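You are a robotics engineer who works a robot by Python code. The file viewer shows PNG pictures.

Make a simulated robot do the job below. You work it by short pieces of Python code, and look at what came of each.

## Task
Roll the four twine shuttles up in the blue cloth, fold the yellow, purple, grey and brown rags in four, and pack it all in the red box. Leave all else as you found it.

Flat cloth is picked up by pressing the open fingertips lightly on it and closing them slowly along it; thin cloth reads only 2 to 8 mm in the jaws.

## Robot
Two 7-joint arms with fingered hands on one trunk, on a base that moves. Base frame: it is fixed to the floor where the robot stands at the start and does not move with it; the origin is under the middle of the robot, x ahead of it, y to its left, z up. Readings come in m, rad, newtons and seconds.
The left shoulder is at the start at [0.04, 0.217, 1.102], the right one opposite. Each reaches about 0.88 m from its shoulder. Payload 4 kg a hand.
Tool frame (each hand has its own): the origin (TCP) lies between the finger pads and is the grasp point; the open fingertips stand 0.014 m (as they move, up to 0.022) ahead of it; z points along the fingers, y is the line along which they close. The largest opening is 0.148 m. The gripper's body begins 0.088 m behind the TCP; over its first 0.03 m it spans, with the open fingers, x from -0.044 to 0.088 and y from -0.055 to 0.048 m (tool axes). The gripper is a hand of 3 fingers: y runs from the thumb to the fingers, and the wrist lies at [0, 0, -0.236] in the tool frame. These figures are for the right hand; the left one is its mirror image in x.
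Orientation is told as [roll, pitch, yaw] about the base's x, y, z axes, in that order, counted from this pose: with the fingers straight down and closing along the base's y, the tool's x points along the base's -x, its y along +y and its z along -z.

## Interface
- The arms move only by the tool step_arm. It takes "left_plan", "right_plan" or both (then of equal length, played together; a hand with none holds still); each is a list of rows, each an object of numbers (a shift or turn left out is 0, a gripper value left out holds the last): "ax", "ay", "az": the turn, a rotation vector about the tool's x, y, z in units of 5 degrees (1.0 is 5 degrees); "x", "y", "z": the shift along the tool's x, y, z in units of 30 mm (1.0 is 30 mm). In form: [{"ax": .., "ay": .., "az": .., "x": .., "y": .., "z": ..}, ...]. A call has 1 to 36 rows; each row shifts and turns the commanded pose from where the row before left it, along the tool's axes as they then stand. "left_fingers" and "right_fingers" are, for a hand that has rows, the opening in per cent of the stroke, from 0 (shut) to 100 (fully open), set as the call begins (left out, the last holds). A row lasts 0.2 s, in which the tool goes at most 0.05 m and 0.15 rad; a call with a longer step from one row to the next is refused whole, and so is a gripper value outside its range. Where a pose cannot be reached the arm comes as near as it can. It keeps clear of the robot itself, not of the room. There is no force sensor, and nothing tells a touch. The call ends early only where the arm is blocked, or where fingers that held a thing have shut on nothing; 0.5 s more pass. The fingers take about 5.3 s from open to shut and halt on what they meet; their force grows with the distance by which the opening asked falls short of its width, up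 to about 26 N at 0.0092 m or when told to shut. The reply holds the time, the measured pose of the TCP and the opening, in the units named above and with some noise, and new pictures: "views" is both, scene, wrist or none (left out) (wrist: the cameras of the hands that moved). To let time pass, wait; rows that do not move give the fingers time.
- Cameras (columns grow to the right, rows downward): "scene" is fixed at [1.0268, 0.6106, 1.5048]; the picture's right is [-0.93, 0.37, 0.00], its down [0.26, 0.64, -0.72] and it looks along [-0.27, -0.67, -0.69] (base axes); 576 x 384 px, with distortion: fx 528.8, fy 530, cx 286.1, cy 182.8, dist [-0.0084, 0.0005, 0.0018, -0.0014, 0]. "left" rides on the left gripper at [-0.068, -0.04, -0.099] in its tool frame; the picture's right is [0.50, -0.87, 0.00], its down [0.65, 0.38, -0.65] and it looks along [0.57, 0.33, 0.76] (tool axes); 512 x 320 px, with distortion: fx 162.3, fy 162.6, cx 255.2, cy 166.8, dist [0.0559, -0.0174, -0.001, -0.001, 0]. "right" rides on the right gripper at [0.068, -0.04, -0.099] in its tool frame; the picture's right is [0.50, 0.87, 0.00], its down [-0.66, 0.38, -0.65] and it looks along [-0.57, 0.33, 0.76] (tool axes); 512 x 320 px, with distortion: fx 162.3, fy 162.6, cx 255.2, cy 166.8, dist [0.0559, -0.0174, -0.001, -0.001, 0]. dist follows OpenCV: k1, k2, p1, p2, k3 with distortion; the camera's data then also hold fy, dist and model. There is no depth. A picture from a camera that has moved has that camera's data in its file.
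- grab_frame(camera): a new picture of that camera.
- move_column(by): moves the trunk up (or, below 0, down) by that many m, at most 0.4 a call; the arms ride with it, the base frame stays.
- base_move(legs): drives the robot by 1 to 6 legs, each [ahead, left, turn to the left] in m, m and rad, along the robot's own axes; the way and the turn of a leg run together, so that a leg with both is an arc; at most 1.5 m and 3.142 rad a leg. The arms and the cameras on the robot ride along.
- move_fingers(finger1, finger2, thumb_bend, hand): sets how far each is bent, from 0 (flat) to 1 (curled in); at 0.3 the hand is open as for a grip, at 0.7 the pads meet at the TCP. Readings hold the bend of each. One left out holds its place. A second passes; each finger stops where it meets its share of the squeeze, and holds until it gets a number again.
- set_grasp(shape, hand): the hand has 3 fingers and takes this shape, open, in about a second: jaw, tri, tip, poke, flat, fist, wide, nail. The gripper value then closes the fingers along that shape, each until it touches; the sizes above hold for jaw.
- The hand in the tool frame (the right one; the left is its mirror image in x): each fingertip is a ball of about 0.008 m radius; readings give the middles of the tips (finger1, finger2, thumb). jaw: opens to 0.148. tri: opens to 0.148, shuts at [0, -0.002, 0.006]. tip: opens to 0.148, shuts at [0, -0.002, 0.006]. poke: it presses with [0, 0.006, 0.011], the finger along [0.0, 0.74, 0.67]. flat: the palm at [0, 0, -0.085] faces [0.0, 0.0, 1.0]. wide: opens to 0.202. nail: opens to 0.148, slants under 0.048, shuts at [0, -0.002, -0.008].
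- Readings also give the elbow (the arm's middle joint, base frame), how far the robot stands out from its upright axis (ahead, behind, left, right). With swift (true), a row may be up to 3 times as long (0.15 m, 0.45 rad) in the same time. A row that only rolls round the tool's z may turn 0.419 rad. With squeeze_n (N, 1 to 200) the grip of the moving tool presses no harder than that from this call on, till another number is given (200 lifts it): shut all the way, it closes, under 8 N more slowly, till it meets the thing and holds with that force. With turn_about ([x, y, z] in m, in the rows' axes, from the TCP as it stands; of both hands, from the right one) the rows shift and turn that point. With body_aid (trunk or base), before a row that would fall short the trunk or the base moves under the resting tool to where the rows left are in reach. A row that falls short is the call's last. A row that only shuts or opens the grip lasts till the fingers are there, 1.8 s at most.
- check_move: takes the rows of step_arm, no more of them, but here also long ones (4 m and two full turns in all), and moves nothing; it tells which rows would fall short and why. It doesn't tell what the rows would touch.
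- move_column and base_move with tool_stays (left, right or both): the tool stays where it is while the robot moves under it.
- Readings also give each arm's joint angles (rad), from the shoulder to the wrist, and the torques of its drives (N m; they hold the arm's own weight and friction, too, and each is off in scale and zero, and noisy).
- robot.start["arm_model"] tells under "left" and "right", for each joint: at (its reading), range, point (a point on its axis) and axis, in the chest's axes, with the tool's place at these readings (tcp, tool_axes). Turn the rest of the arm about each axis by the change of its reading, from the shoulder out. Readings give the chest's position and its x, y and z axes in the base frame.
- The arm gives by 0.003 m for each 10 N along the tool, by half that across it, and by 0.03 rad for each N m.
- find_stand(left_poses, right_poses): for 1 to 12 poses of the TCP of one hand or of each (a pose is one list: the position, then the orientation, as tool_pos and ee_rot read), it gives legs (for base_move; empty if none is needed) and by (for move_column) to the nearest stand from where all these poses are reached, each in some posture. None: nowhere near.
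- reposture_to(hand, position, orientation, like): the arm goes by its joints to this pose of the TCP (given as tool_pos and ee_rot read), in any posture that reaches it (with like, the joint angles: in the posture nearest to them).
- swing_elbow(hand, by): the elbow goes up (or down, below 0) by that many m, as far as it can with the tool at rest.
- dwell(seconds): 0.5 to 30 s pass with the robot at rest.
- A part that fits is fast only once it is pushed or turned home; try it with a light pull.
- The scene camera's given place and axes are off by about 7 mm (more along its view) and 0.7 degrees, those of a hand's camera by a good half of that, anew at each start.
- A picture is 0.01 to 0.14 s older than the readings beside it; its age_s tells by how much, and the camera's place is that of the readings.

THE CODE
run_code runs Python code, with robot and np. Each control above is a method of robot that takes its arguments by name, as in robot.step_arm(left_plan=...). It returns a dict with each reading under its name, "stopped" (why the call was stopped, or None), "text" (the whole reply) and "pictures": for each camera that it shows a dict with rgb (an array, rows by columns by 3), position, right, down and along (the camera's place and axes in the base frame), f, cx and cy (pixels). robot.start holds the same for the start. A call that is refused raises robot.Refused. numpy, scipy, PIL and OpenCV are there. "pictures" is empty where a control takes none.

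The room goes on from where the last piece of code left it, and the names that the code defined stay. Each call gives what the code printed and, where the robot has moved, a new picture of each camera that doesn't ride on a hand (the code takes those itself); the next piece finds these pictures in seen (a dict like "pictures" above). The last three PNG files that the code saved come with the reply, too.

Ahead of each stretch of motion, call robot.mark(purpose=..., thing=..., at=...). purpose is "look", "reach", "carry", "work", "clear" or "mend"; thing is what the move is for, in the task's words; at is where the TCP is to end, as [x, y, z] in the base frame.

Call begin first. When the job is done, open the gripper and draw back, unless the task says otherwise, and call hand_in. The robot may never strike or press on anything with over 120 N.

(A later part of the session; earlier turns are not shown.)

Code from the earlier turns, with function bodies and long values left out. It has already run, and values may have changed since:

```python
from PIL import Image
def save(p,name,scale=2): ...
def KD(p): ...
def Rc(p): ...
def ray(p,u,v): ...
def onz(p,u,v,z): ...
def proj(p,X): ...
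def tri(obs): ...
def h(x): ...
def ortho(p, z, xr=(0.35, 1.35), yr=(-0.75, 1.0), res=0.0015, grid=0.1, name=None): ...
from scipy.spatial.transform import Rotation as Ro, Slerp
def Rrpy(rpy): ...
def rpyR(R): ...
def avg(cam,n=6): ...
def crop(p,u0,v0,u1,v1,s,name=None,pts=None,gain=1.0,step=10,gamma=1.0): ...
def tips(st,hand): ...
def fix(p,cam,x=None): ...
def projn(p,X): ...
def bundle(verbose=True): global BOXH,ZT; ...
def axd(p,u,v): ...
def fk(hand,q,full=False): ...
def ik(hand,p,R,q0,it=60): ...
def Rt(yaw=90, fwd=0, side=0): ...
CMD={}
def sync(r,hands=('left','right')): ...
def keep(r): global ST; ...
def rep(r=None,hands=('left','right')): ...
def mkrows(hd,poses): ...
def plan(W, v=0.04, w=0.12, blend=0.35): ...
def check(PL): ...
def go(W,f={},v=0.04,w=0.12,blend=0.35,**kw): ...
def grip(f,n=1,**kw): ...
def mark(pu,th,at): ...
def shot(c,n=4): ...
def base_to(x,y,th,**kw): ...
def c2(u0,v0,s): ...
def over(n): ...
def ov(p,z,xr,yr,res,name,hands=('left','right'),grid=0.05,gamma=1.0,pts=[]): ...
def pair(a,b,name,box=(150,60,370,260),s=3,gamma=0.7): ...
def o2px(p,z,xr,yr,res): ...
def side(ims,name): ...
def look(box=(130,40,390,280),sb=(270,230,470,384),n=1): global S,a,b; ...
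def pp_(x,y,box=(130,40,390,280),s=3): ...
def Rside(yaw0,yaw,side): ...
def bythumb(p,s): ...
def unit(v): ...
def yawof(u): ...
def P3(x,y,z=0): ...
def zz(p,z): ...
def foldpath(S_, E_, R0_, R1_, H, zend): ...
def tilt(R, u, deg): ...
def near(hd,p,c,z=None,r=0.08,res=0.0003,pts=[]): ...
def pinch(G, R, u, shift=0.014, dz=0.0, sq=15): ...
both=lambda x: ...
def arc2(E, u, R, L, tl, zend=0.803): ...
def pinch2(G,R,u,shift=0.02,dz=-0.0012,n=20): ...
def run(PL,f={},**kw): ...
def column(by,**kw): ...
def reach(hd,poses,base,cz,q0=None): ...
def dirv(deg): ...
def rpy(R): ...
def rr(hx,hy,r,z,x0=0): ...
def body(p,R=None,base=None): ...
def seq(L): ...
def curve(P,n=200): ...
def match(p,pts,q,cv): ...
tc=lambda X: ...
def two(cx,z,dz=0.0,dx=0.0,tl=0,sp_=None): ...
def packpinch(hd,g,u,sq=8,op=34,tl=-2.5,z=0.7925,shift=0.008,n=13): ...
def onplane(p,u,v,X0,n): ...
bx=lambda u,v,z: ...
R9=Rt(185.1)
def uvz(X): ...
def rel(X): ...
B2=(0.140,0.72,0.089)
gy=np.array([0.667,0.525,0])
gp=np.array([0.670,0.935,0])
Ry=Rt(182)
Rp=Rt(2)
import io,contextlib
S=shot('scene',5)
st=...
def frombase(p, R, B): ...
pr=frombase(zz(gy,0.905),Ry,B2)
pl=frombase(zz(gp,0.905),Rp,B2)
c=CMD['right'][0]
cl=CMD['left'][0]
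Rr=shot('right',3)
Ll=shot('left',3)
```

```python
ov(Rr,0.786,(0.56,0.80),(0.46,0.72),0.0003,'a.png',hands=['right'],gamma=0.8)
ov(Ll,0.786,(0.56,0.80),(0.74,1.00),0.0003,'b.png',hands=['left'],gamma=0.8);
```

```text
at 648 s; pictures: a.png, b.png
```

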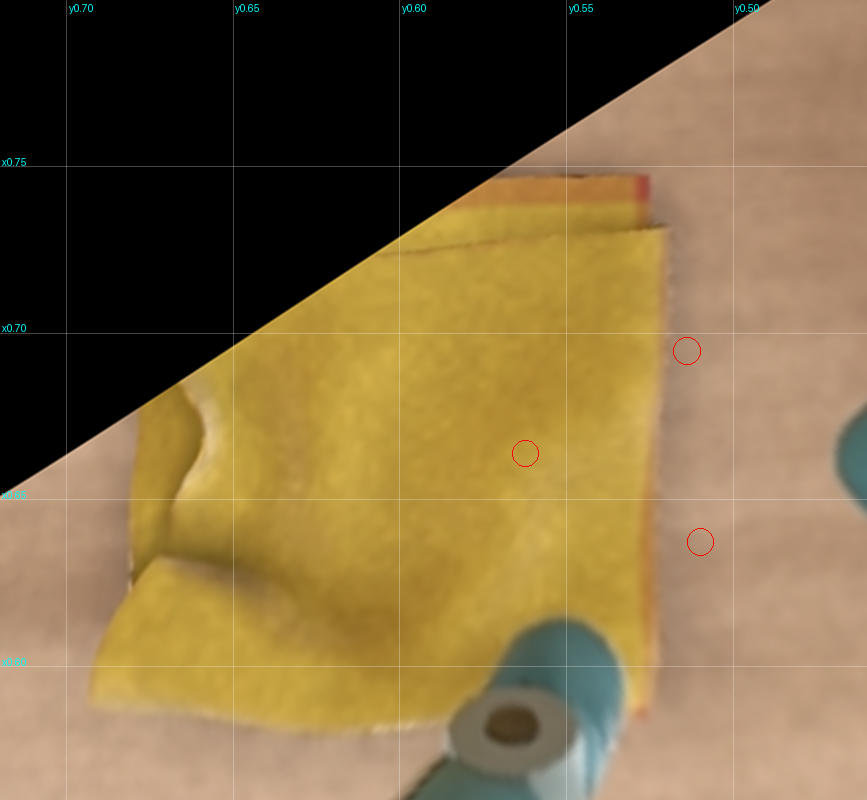

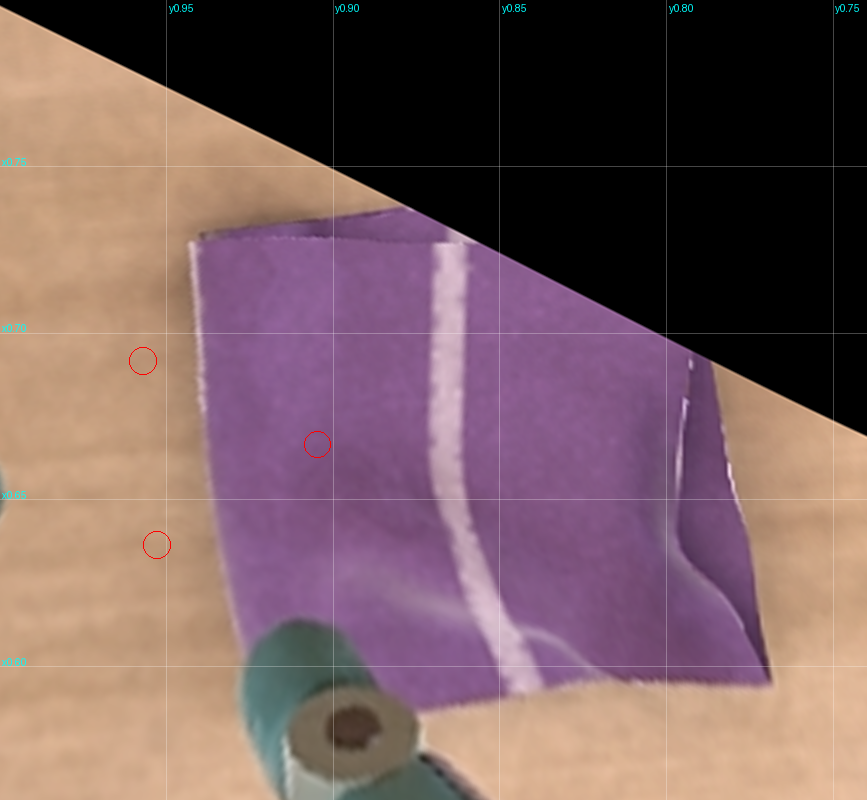

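```python
uy=dirv(88.4); up=dirv(-84)
gy=np.array([0.664,0.522,0])+0.0060*uy; gp=np.array([0.660,0.938,0])+0.0055*up
Ry=tilt(Rt(yawof(uy)),uy,-2.5); Rp=tilt(Rt(yawof(up)),up,-2.5); print(yawof(uy),yawof(up))
mark('reach','yellow and purple rags',zz(gy,0.7925))
go({'right':[(zz(gy,0.83),Ry),(zz(gy,0.806),Ry),(zz(gy,0.7925),Ry)],'left':[(zz(gp,0.83),Rp),(zz(gp,0.806),Rp),(zz(gp,0.7925),Rp)]},v=[0.025,0.012,0.005]); rep()
Rr=shot('right',2); Ll=shot('left',2)
cc=lambda p,b:Image.fromarray(p['rgb']).crop(b).resize((810,660),Image.BICUBIC)
side([cc(Ll,(120,20,390,240)),cc(Rr,(130,20,400,240))],'a.png')
```

```text
178.4 6.0
t 649.9 stopped: None base [0.1351, 0.7279, 0.1] chest [0.1421, 0.7241, 1.1848]
left [0.6609 0.9333 0.7959] [-2.8 -0.3  6. ] w 0.0508 err mm [0.3 0.8 3.4] deg [-0.3 -0.3  0. ]
   tips [[-0.0294, 0.0177, 0.0059], [0.0278, 0.0159, 0.0055], [-0.0003, -0.034, 0.0056]] bend [0.57, 0.57, 0.56]
   q [1.419, 0.513, -1.819, 1.468, -2.058, 1.41, -0.984] tq [11.83, 0.37, 5.72, -0.08, -0.02, -0.08, 0.11] elbow [0.466, 1.129, 1.128]
right [0.6644 0.5285 0.7957] [ -2.5   0.2 178.5] w 0.0508 err mm [0.2 0.5 3.2] deg [ 0.  -0.2  0.1]
   tips [[0.0287, 0.0167, 0.0065], [-0.0287, 0.0179, 0.0055], [0.0003, -0.0333, 0.0059]] bend [0.56, 0.57, 0.56]
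   q [1.414, 0.759, -1.824, 1.648, -2.103, 1.396, -0.918] tq [14.63, 0.99, 5.77, 1.01, 0.03, -0.09, -0.06] elbow [0.5, 0.311, 1.133]
at 650 s; pictures: scene, a.png
```

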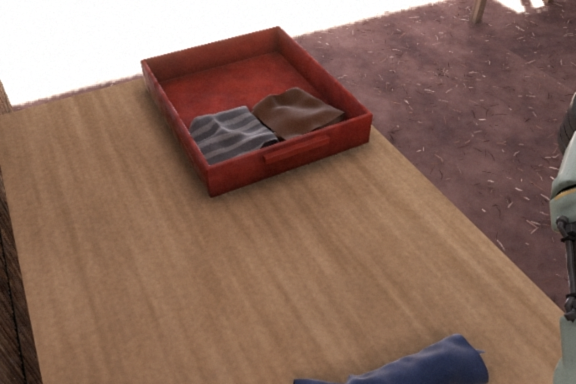

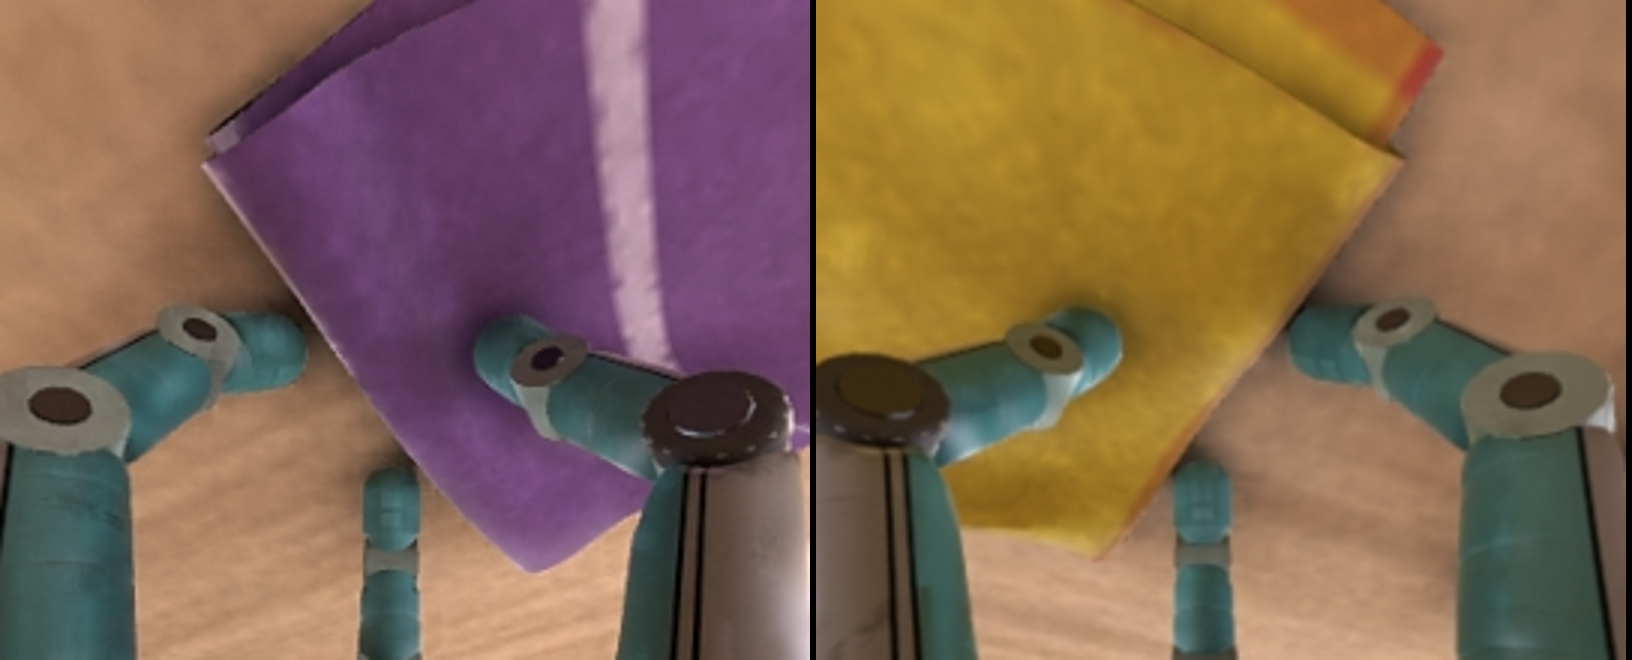

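```python
run(plan({'right':[(zz(gy+0.008*uy,0.7925),Ry)],'left':[(zz(gp+0.008*up,0.7925),Rp)]},v=0.008/13),{'right':0,'left':0},squeeze_n=8); rep()
Rr=shot('right',2); Ll=shot('left',2)
side([cc(Ll,(120,20,390,240)),cc(Rr,(130,20,400,240))],'a.png')
```

```text
t 655.6 stopped: None base [0.1351, 0.7279, 0.1] chest [0.1414, 0.7242, 1.1846]
left [0.6625 0.9268 0.7964] [-2.7 -0.4  6.1] w 0.0077 err mm [1.1 2.2 3.9] deg [-0.1 -0.4  0.1]
   tips [[-0.0036, -0.0004, 0.0066], [0.006, 0.0026, 0.0068], [0.0003, -0.018, 0.0044]] bend [0.71, 0.7, 0.63]
   q [1.419, 0.496, -1.819, 1.457, -2.059, 1.414, -0.977] tq [11.92, -0.84, 6.52, 0.41, 0.17, -0.32, 0.15] elbow [0.469, 1.123, 1.128]
right [0.6652 0.5355 0.796 ] [ -2.4   0.3 178.4] w 0.0129 err mm [ 0.8 -0.5  3.5] deg [-0.1 -0.3  0. ]
   tips [[0.0069, 0.0059, 0.0067], [-0.009, 0.0003, 0.0061], [0.0004, -0.0178, 0.0045]] bend [0.69, 0.7, 0.63]
   q [1.414, 0.742, -1.822, 1.642, -2.105, 1.401, -0.908] tq [14.75, 0.06, 5.76, 1.36, 0.34, -0.24, 0.01] elbow [0.503, 0.316, 1.133]
at 656 s; pictures: scene, a.png
```

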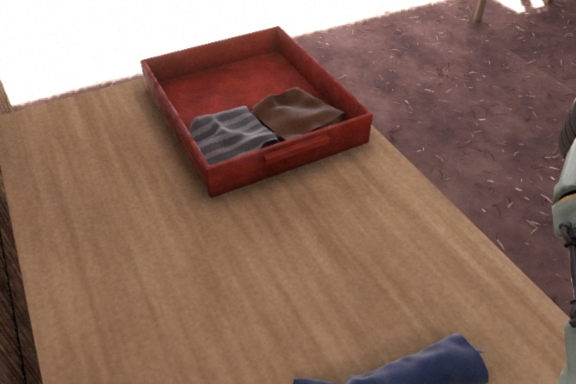

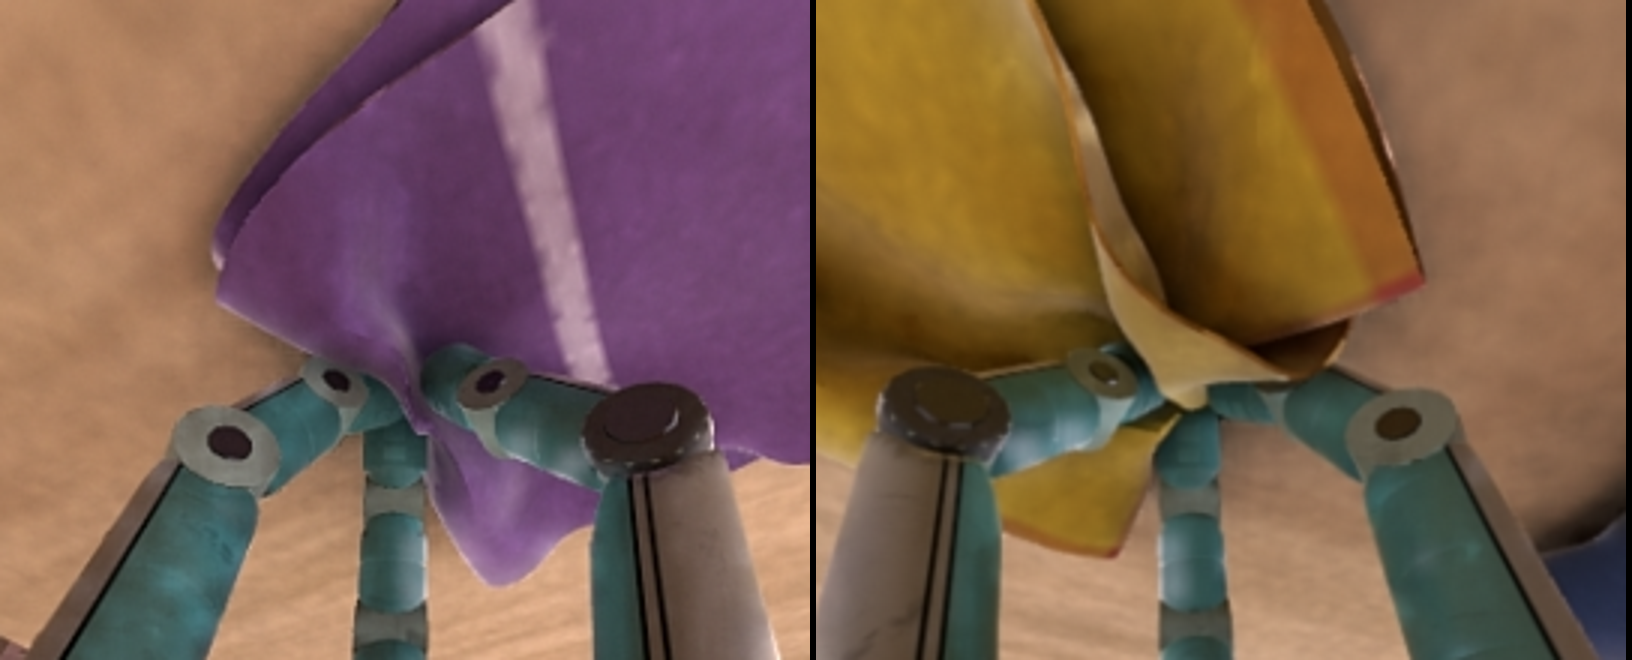

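```python
Rr=shot('right',4); Ll=shot('left',4)
crop(Rr,60,0,380,230,4,'a.png',gamma=0.8); crop(Ll,150,0,512,230,3,'b.png',gamma=0.8);
```

```text
at 656 s; pictures: a.png, b.png
```

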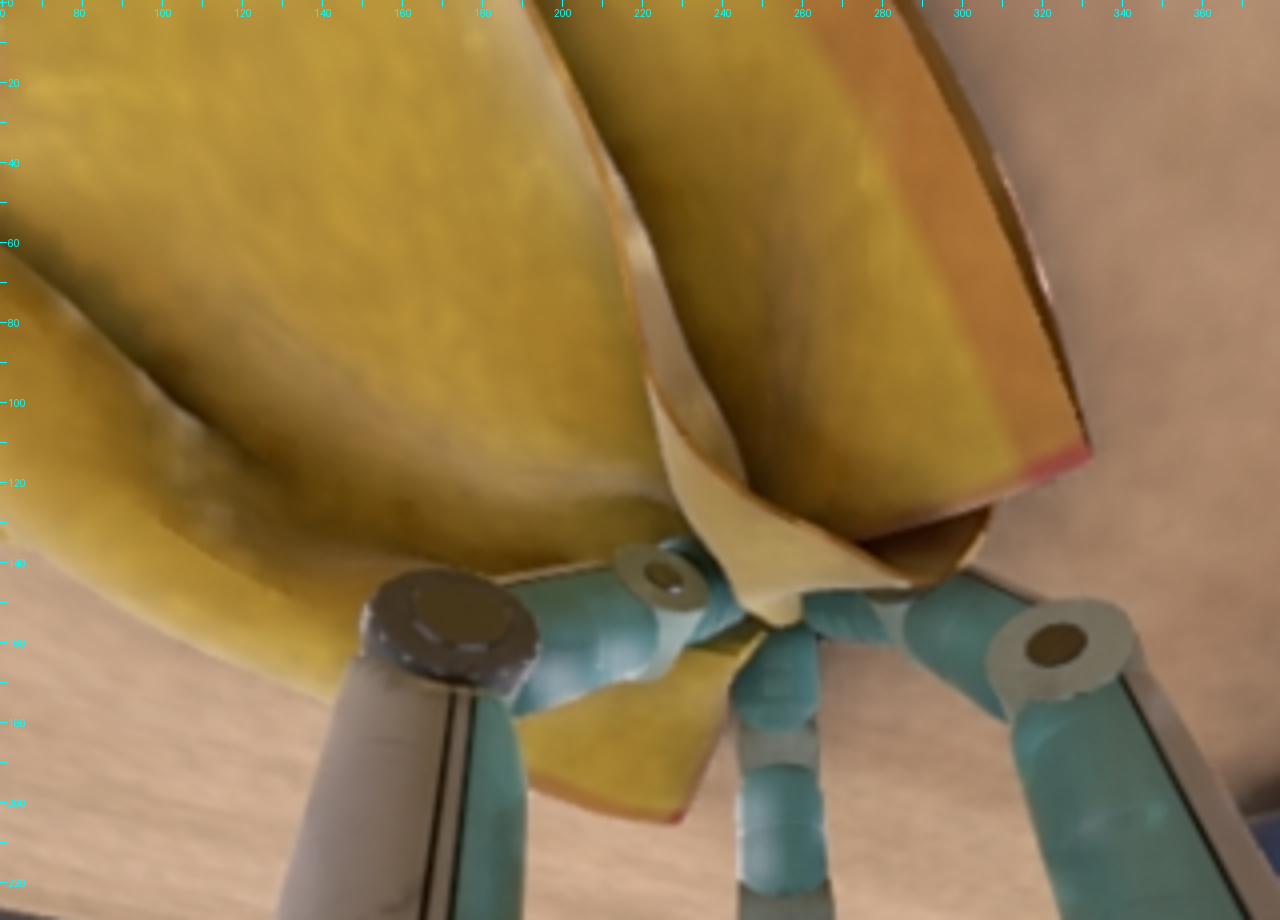

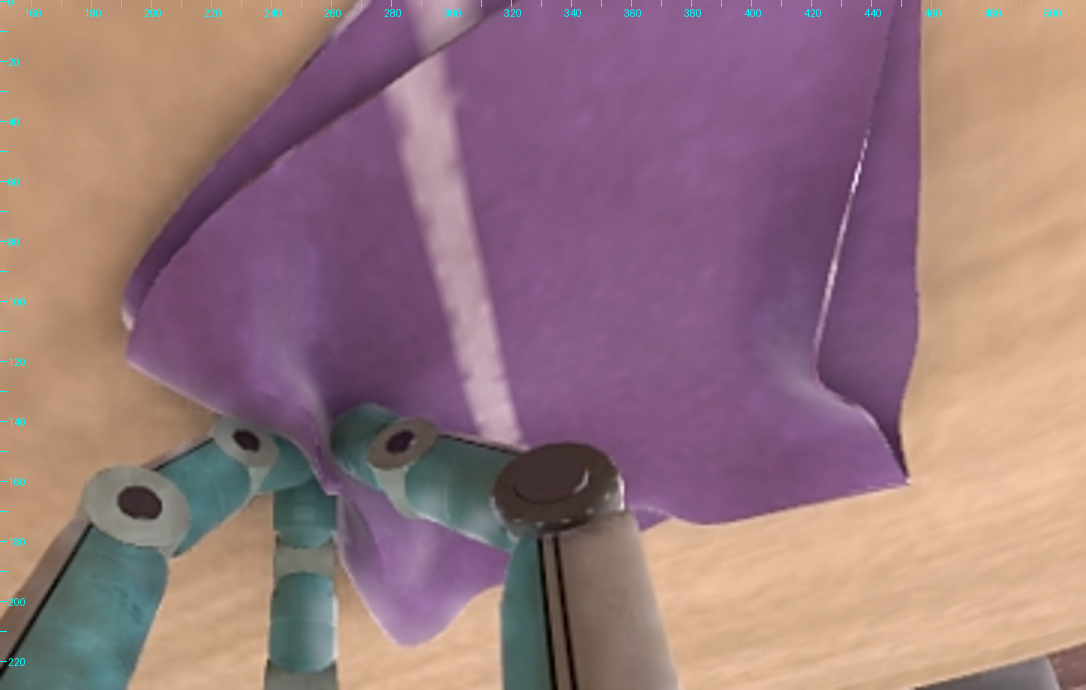

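```python
grip({'right':0,'left':0},squeeze_n=12); rep()
mark('carry','yellow and purple rags',bx(0.08,-0.02,0.81))
g1=CMD['right'][0].copy(); g2=CMD['left'][0].copy()
Ry0=Rt(yawof(uy)); Rp0=Rt(yawof(up))
go({'right':[(zz(g1,0.812),None),(zz(g1+0.012*uy,0.87),Ry0)],'left':[(zz(g2,0.812),None),(zz(g2+0.012*up,0.87),Rp0)]},v=[0.007,0.015]); rep()
Rr=shot('right',3); Ll=shot('left',3)
crop(Rr,60,0,380,230,4,'a.png',gamma=0.8); crop(Ll,150,0,512,230,3,'b.png',gamma=0.8);
```

```text
t 656.3 stopped: None base [0.1351, 0.728, 0.1] chest [0.1417, 0.7242, 1.1846]
left [0.6626 0.9264 0.7962] [-2.7 -0.4  6.1] w 0.0084 err mm [1.2 1.8 3.7] deg [-0.1 -0.4  0.1]
   tips [[-0.0031, -0.0003, 0.0068], [0.0063, 0.0029, 0.0061], [-0.0002, -0.0175, 0.0045]] bend [0.71, 0.7, 0.63]
   q [1.419, 0.496, -1.819, 1.459, -2.059, 1.414, -0.976] tq [11.48, 0.21, 6.0, 0.22, 0.13, -0.31, 0.17] elbow [0.47, 1.123, 1.127]
right [0.6653 0.5362 0.7955] [ -2.4   0.2 178.4] w 0.0126 err mm [0.9 0.2 3. ] deg [-0.1 -0.2  0. ]
   tips [[0.006, 0.0037, 0.0058], [-0.0084, -0.0009, 0.0051], [0.0001, -0.0167, 0.0038]] bend [0.7, 0.71, 0.64]
   q [1.412, 0.74, -1.822, 1.642, -2.107, 1.4, -0.906] tq [14.23, 0.39, 5.8, 2.07, 0.24, -0.14, 0.03] elbow [0.503, 0.317, 1.132]
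t 658.2 stopped: None base [0.1351, 0.7279, 0.1] chest [0.143, 0.7241, 1.1846]
left [0.6629 0.9131 0.8707] [-0.2  0.1  6.1] w 0.0084 err mm [0.2 0.5 0.7] deg [-0.2  0.1  0.1]
   tips [[-0.0042, -0.0016, 0.0057], [0.0055, 0.0019, 0.0062], [-0.0002, -0.0175, 0.0045]] bend [0.71, 0.7, 0.63]
   q [1.574, 0.473, -1.826, 1.532, -2.021, 1.564, -0.967] tq [15.36, -0.01, 7.3, -0.67, 0.05, -0.01, 0.0] elbow [0.478, 1.117, 1.179]
right [0.6649 0.5486 0.8708] [  0.1   0.1 178.4] w 0.0115 err mm [0.2 0.6 0.8] deg [-0.1 -0.1  0. ]
   tips [[0.0063, 0.0019, 0.005], [-0.0076, -0.0007, 0.0039], [0.0002, -0.0148, 0.003]] bend [0.71, 0.71, 0.64]
   q [1.578, 0.724, -1.827, 1.726, -2.077, 1.573, -0.901] tq [18.01, 0.16, 6.85, 0.72, 0.21, 0.06, -0.08] elbow [0.511, 0.322, 1.18]
at 658 s; pictures: scene, a.png, b.png
```

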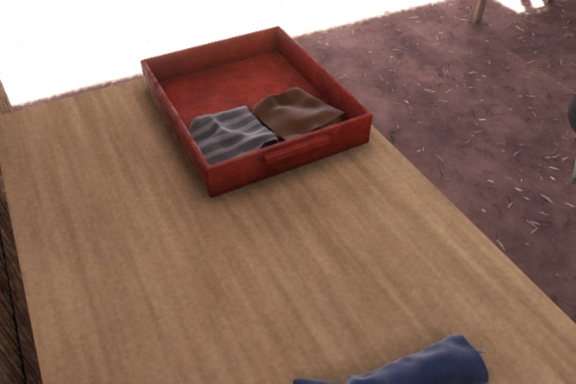

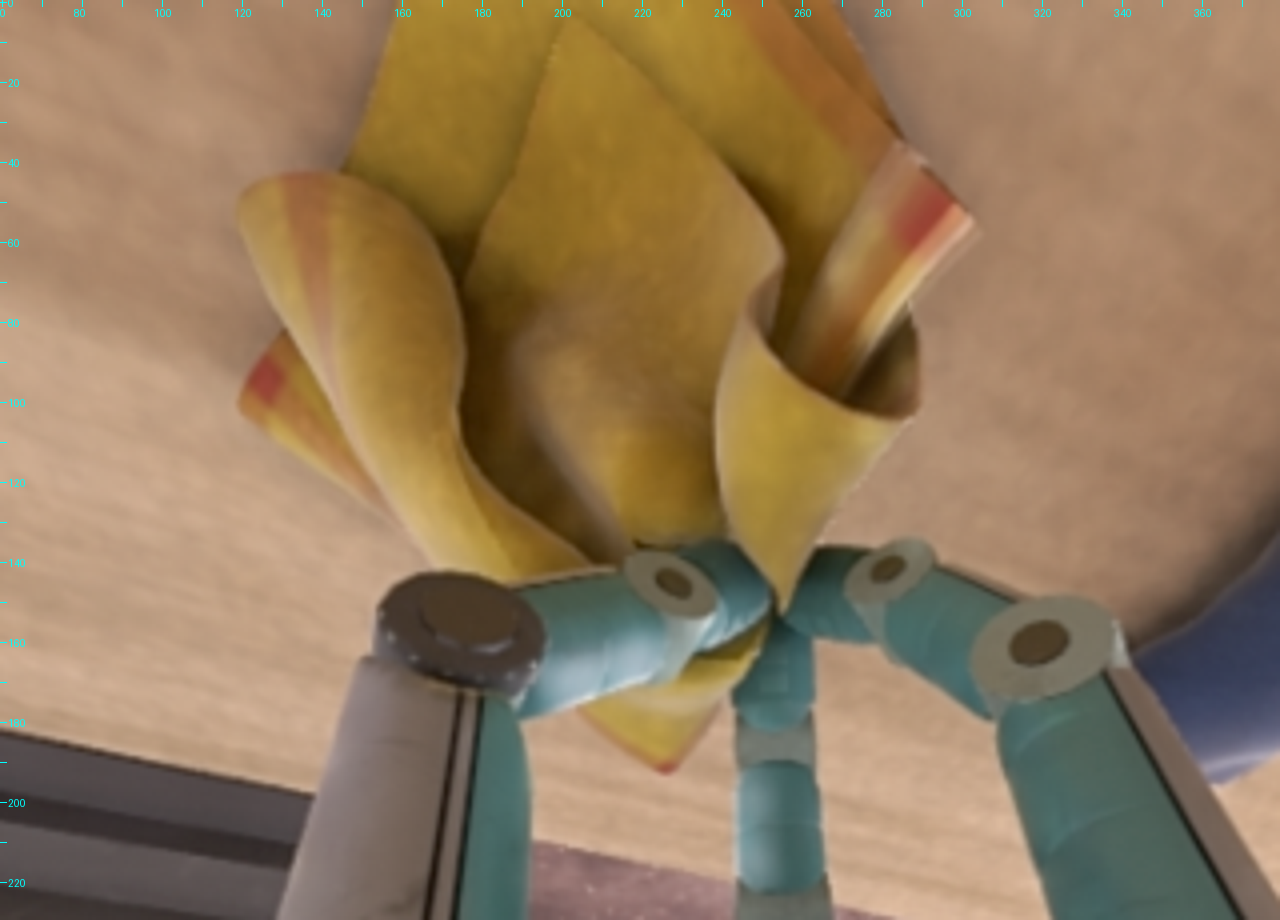

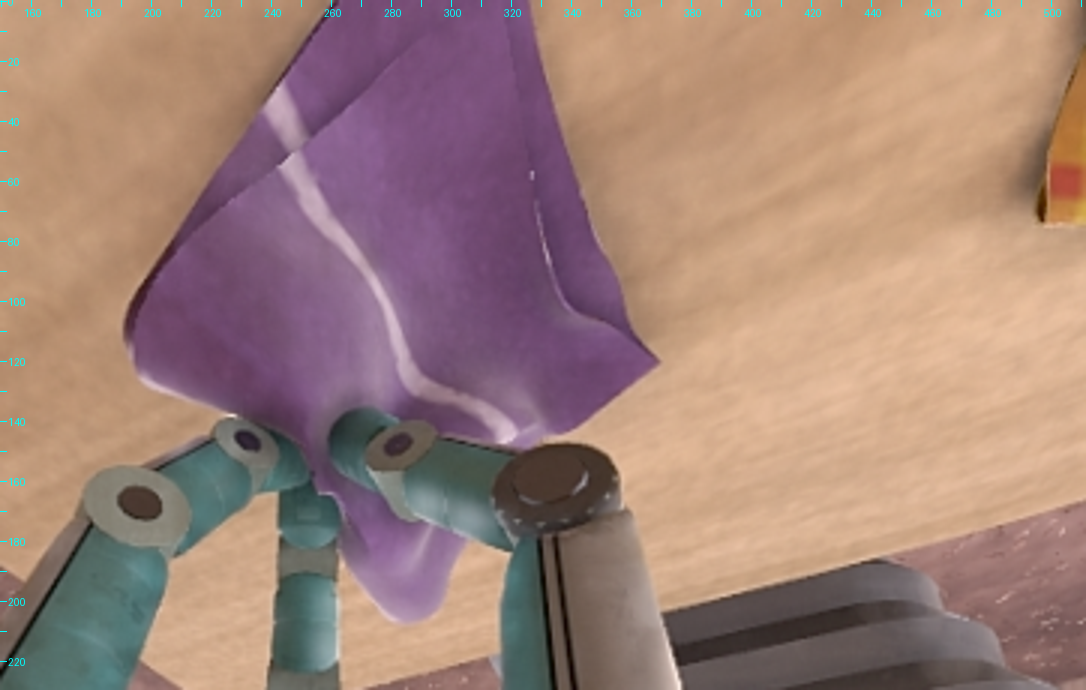

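```python
mark('mend','yellow rag',zz(g1-0.006*uy,0.799))
go({'right':[(zz(g1-0.004*uy,0.815),Ry),(zz(g1-0.008*uy,0.799),Ry)]},v=[0.012,0.006]); rep(hands=['right'])
Rr=shot('right',3); crop(Rr,40,0,380,230,4,'a.png',gamma=0.8);
```

```text
t 660.5 stopped: None base [0.1351, 0.7279, 0.1] chest [0.143, 0.724, 1.1846]
right [0.6647 0.5282 0.8003] [ -2.3   0.1 178.6] w 0.0115 err mm [0.5 0.2 1.3] deg [-0.2 -0.1  0.2]
   tips [[0.0063, 0.0019, 0.005], [-0.0076, -0.0007, 0.0039], [0.0002, -0.0148, 0.003]] bend [0.71, 0.71, 0.64]
   q [1.422, 0.761, -1.822, 1.656, -2.101, 1.408, -0.922] tq [16.3, 1.62, 6.78, 1.45, 0.1, -0.06, 0.04] elbow [0.5, 0.31, 1.136]
at 661 s; pictures: scene, a.png
```

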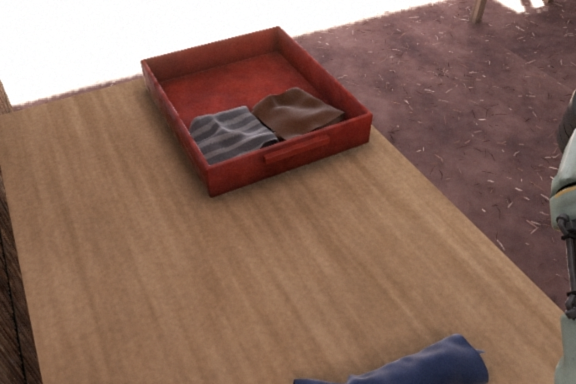

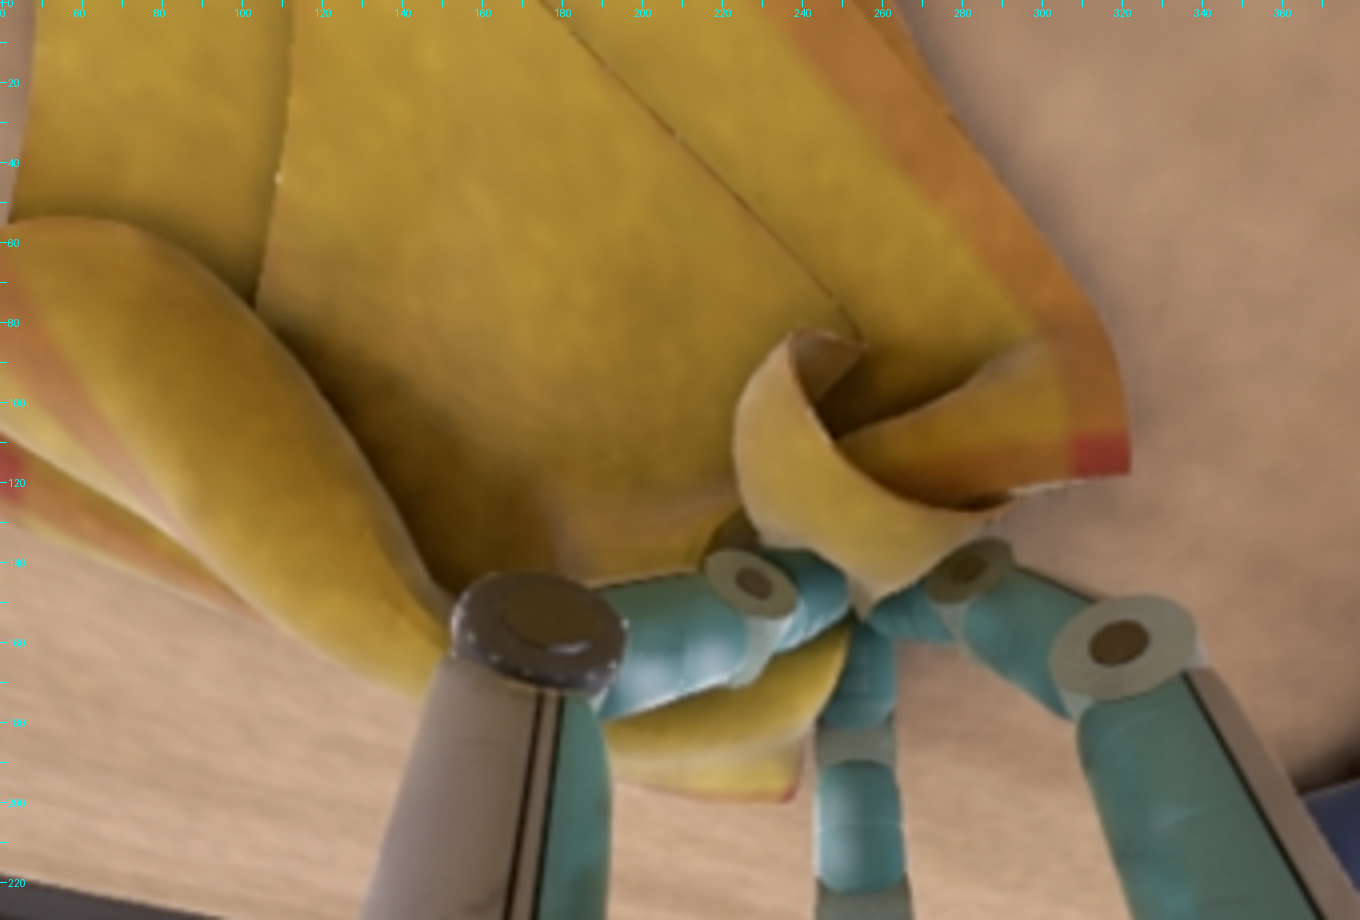

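```python
c=CMD['right'][0].copy()
try:
    go({'right':[(zz(c,0.803),Ry)]},{'right':34},v=0.0008)
except RuntimeError as e: print(e)
rep(hands=['right'])
Ra=shot('right',2)
try:
    go({'right':[(zz(c+0.004*uy,0.82),Ry),(zz(c+0.02*uy+np.array([0.02,0,0]),0.885),Ry0)]},v=[0.008,0.02])
except RuntimeError as e: print(e)
rep(hands=['right'])
Rr=shot('right',3); crop(Ra,40,0,380,230,3,'c.png',gamma=0.8); crop(Rr,60,0,380,230,4,'a.png',gamma=0.8)
ov(Rr,0.79,(0.56,0.80),(0.46,0.72),0.0003,'b.png',hands=['right'],gamma=0.8);
```

```text
t 662.4 stopped: None base [0.1351, 0.7279, 0.1] chest [0.1431, 0.724, 1.1846]
right [0.6644 0.5283 0.803 ] [ -2.3   0.  178.5] w 0.0511 err mm [0.2 0.3 0. ] deg [-0.2  0.   0.1]
   tips [[0.0286, 0.0163, 0.0063], [-0.0292, 0.017, 0.006], [0.0004, -0.0327, 0.0055]] bend [0.56, 0.56, 0.56]
   q [1.429, 0.763, -1.822, 1.662, -2.1, 1.415, -0.92] tq [17.62, 1.79, 6.99, 1.77, 0.21, 0.03, 0.01] elbow [0.5, 0.31, 1.138]
t 664.2 stopped: None base [0.1351, 0.7279, 0.1] chest [0.1432, 0.7244, 1.1846]
right [0.6846 0.5491 0.8854] [  0.    0.2 178.5] w 0.0511 err mm [-0.1  1.1  0.4] deg [-0.  -0.2  0.1]
   tips [[0.0286, 0.0163, 0.0063], [-0.0292, 0.017, 0.006], [0.0004, -0.0327, 0.0055]] bend [0.56, 0.56, 0.56]
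   q [1.604, 0.7, -1.82, 1.649, -2.044, 1.593, -0.972] tq [18.31, -0.31, 6.99, 0.6, 0.14, 0.08, -0.05] elbow [0.516, 0.33, 1.188]
at 664 s; pictures: scene, c.png, a.png, b.png
```

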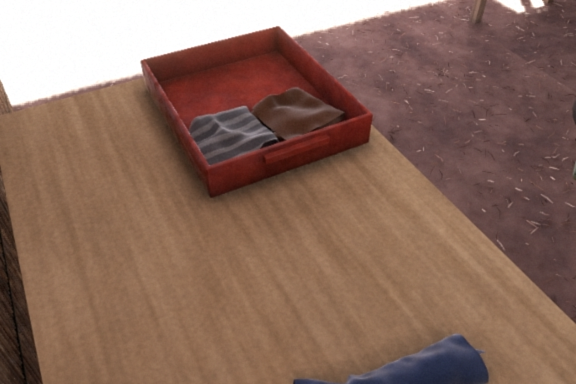

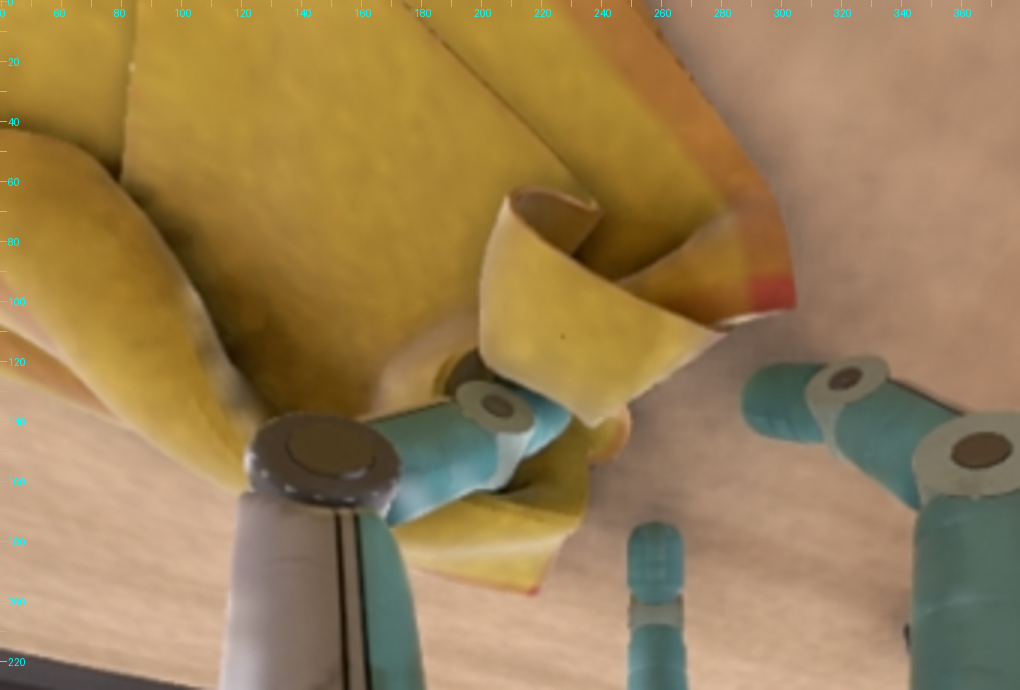

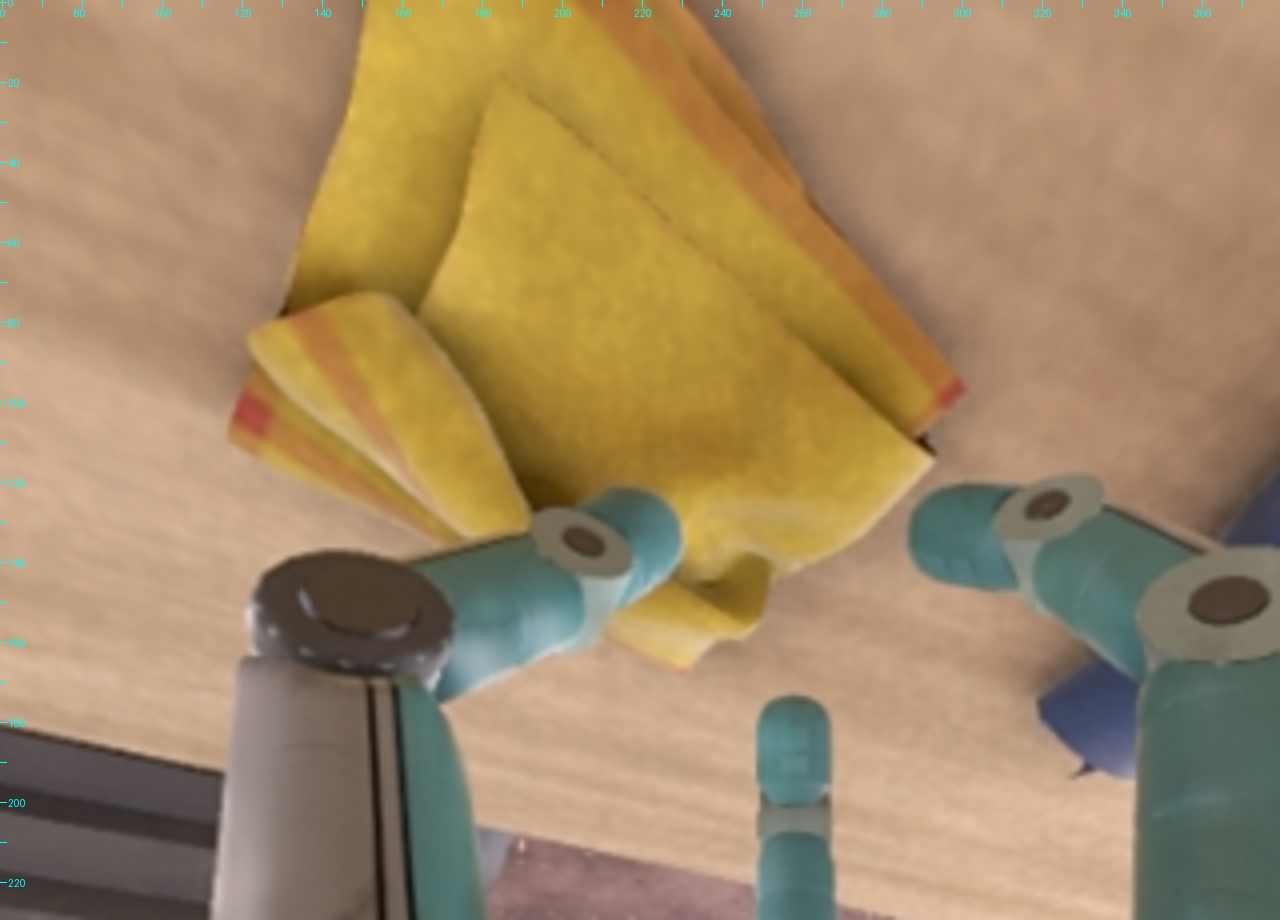

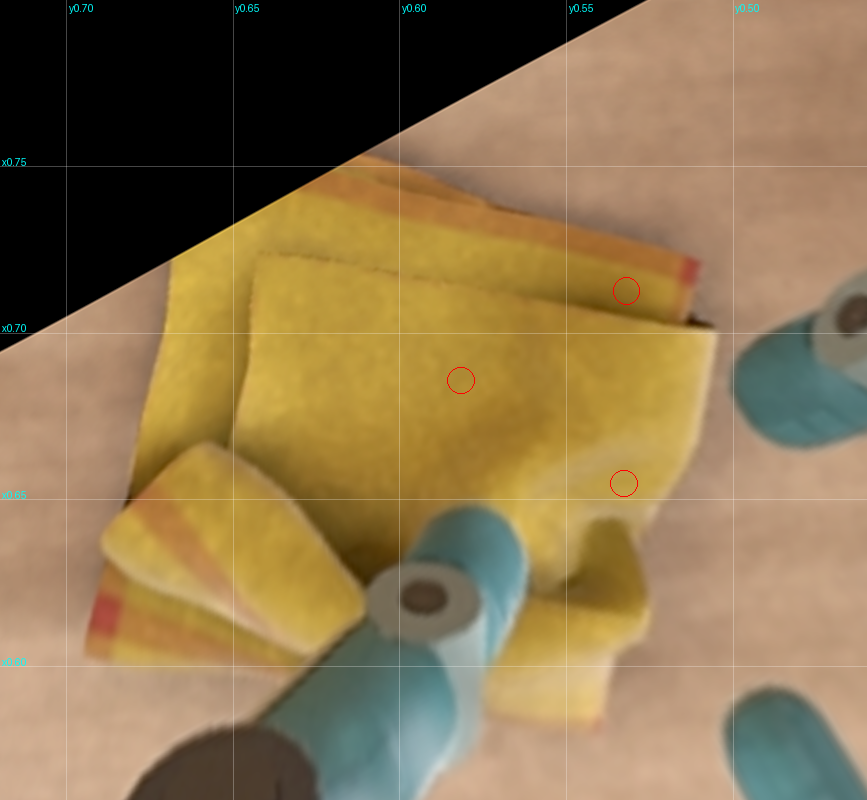

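```python
Rr=shot('right',8); Ll=shot('left',4)
crop(Rr,190,85,310,180,9,'a.png',gamma=0.9); crop(Rr,105,55,215,150,9,'b.png',gamma=0.9); save(Ll,'l.png',2)
```

```text
at 664 s; pictures: a.png, b.png, l.png
```

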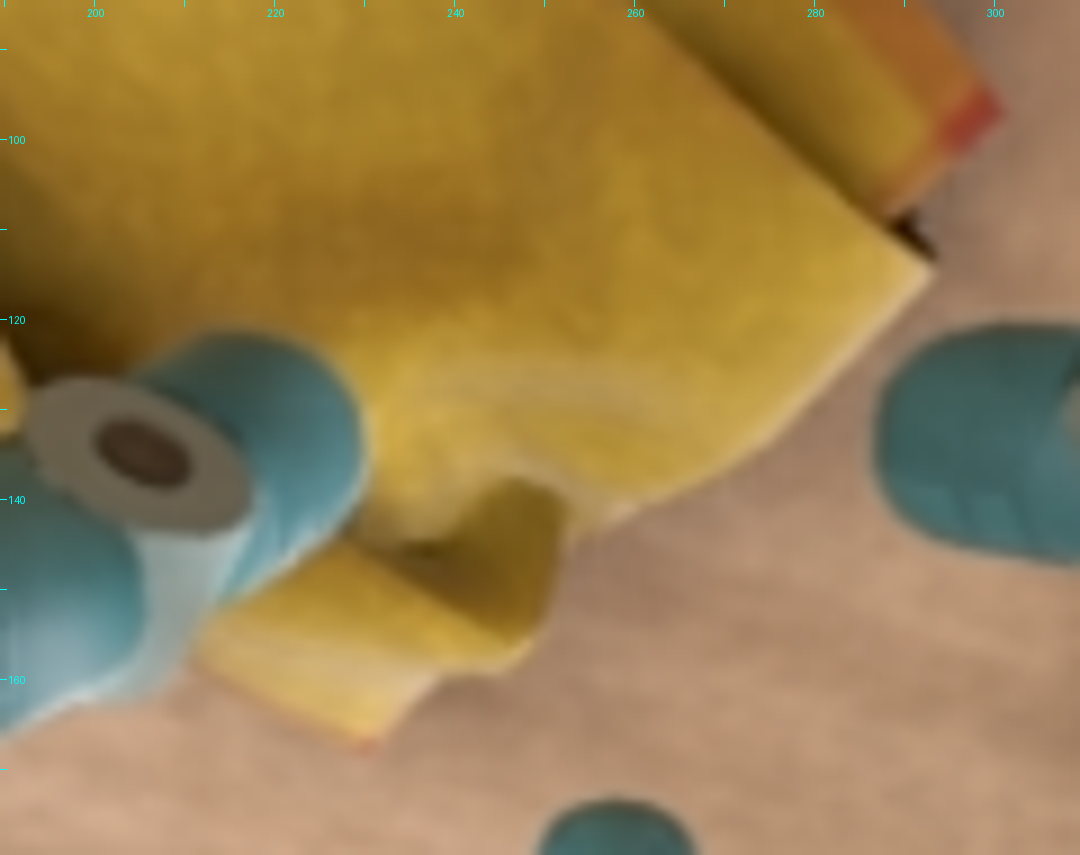

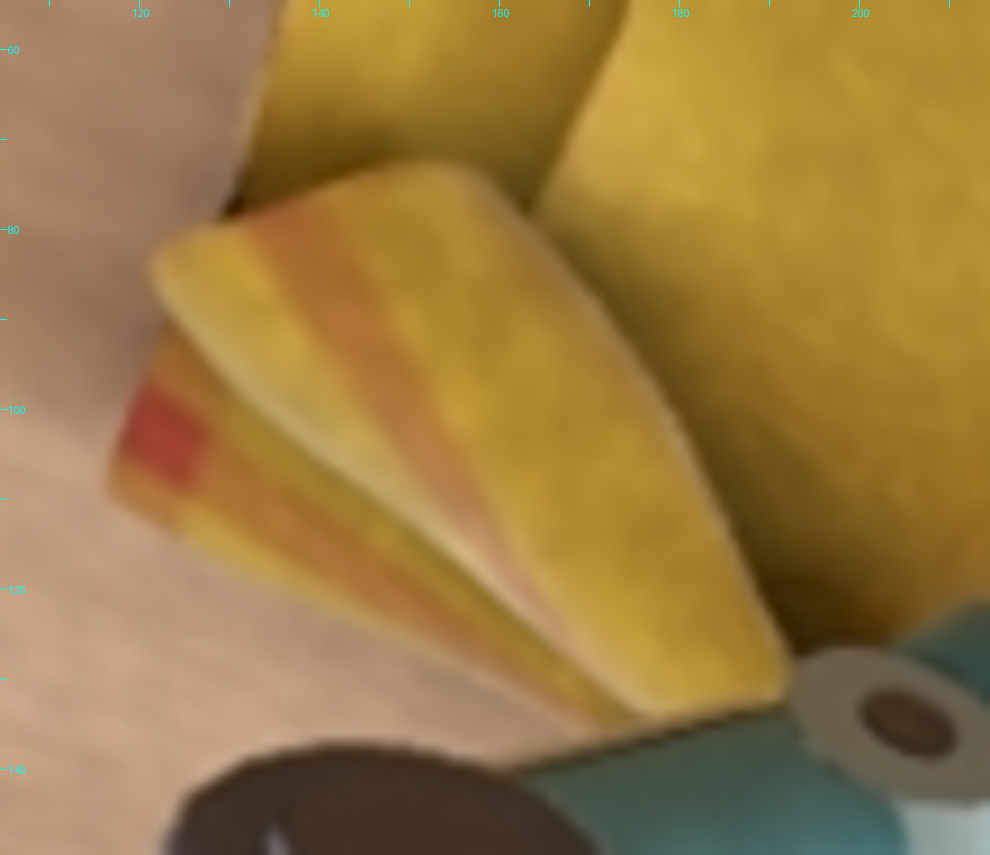

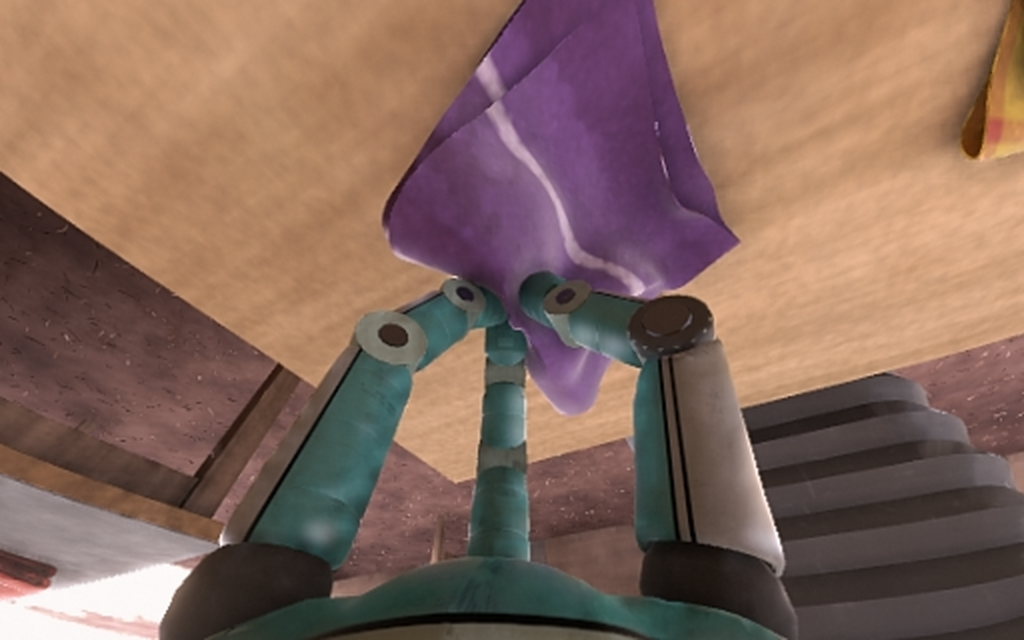

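```python
a=np.array([0.680,0.580,0]); b=a+np.array([0.028,0.014,0])
mark('mend','yellow rag',zz(b,0.802))
go({'right':[(zz(a,0.83),Ry0),(zz(a,0.815),Ry0)]},{'right':9},v=[0.012,0.006]); rep(hands=['right'])
go({'right':[(zz(a,0.802),Ry0)]},v=0.005); rep(hands=['right'])
R1=shot('right',2)
go({'right':[(zz(b,0.802),Ry0)]},v=0.005); rep(hands=['right'])
R2=shot('right',2)
side([crop(R1,60,0,440,260,2,gamma=0.8),crop(R2,60,0,440,260,2,gamma=0.8)],'a.png')
side([ov(R1,0.79,(0.56,0.80),(0.48,0.72),0.0004,None,hands=['right'],gamma=0.8),ov(R2,0.79,(0.56,0.80),(0.48,0.72),0.0004,None,hands=['right'],gamma=0.8)],'b.png')
```

```text
t 666.4 stopped: None base [0.1351, 0.7279, 0.1] chest [0.1433, 0.7243, 1.1846]
right [0.6804 0.5808 0.8154] [  0.    0.1 178.5] w 0.0133 err mm [0.4 0.8 0.4] deg [-0.  -0.1  0.1]
   tips [[0.0116, 0.0076, 0.0064], [-0.013, 0.0063, 0.0059], [0.0004, -0.0149, 0.0054]] bend [0.67, 0.67, 0.67]
   q [1.463, 0.609, -1.826, 1.585, -2.107, 1.487, -0.871] tq [18.14, 0.25, 6.94, 1.55, 0.03, -0.06, 0.04] elbow [0.529, 0.359, 1.144]
t 667.3 stopped: None base [0.1351, 0.7279, 0.1] chest [0.1433, 0.7244, 1.1846]
right [0.6806 0.5807 0.8027] [  0.    0.1 178.5] w 0.0133 err mm [0.6 0.7 0.7] deg [-0.  -0.1  0.1]
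   tips [[0.0116, 0.0076, 0.0064], [-0.013, 0.0063, 0.0059], [0.0004, -0.0149, 0.0054]] bend [0.67, 0.67, 0.67]
   q [1.438, 0.602, -1.827, 1.566, -2.114, 1.464, -0.871] tq [18.0, 0.58, 6.94, 0.94, 0.02, -0.08, 0.01] elbow [0.528, 0.361, 1.136]
t 669.2 stopped: None base [0.1351, 0.7279, 0.1] chest [0.1434, 0.7245, 1.1846]
right [0.7082 0.5947 0.8029] [  0.    0.1 178.5] w 0.0133 err mm [0.2 0.7 0.9] deg [-0.  -0.1  0.1]
   tips [[0.0116, 0.0076, 0.0064], [-0.013, 0.0063, 0.0059], [0.0004, -0.0149, 0.0054]] bend [0.67, 0.67, 0.67]
   q [1.436, 0.527, -1.819, 1.419, -2.072, 1.468, -0.949] tq [19.67, 0.42, 7.09, 1.06, 0.18, 0.04, -0.07] elbow [0.539, 0.387, 1.134]
at 669 s; pictures: scene, a.png, b.png
```

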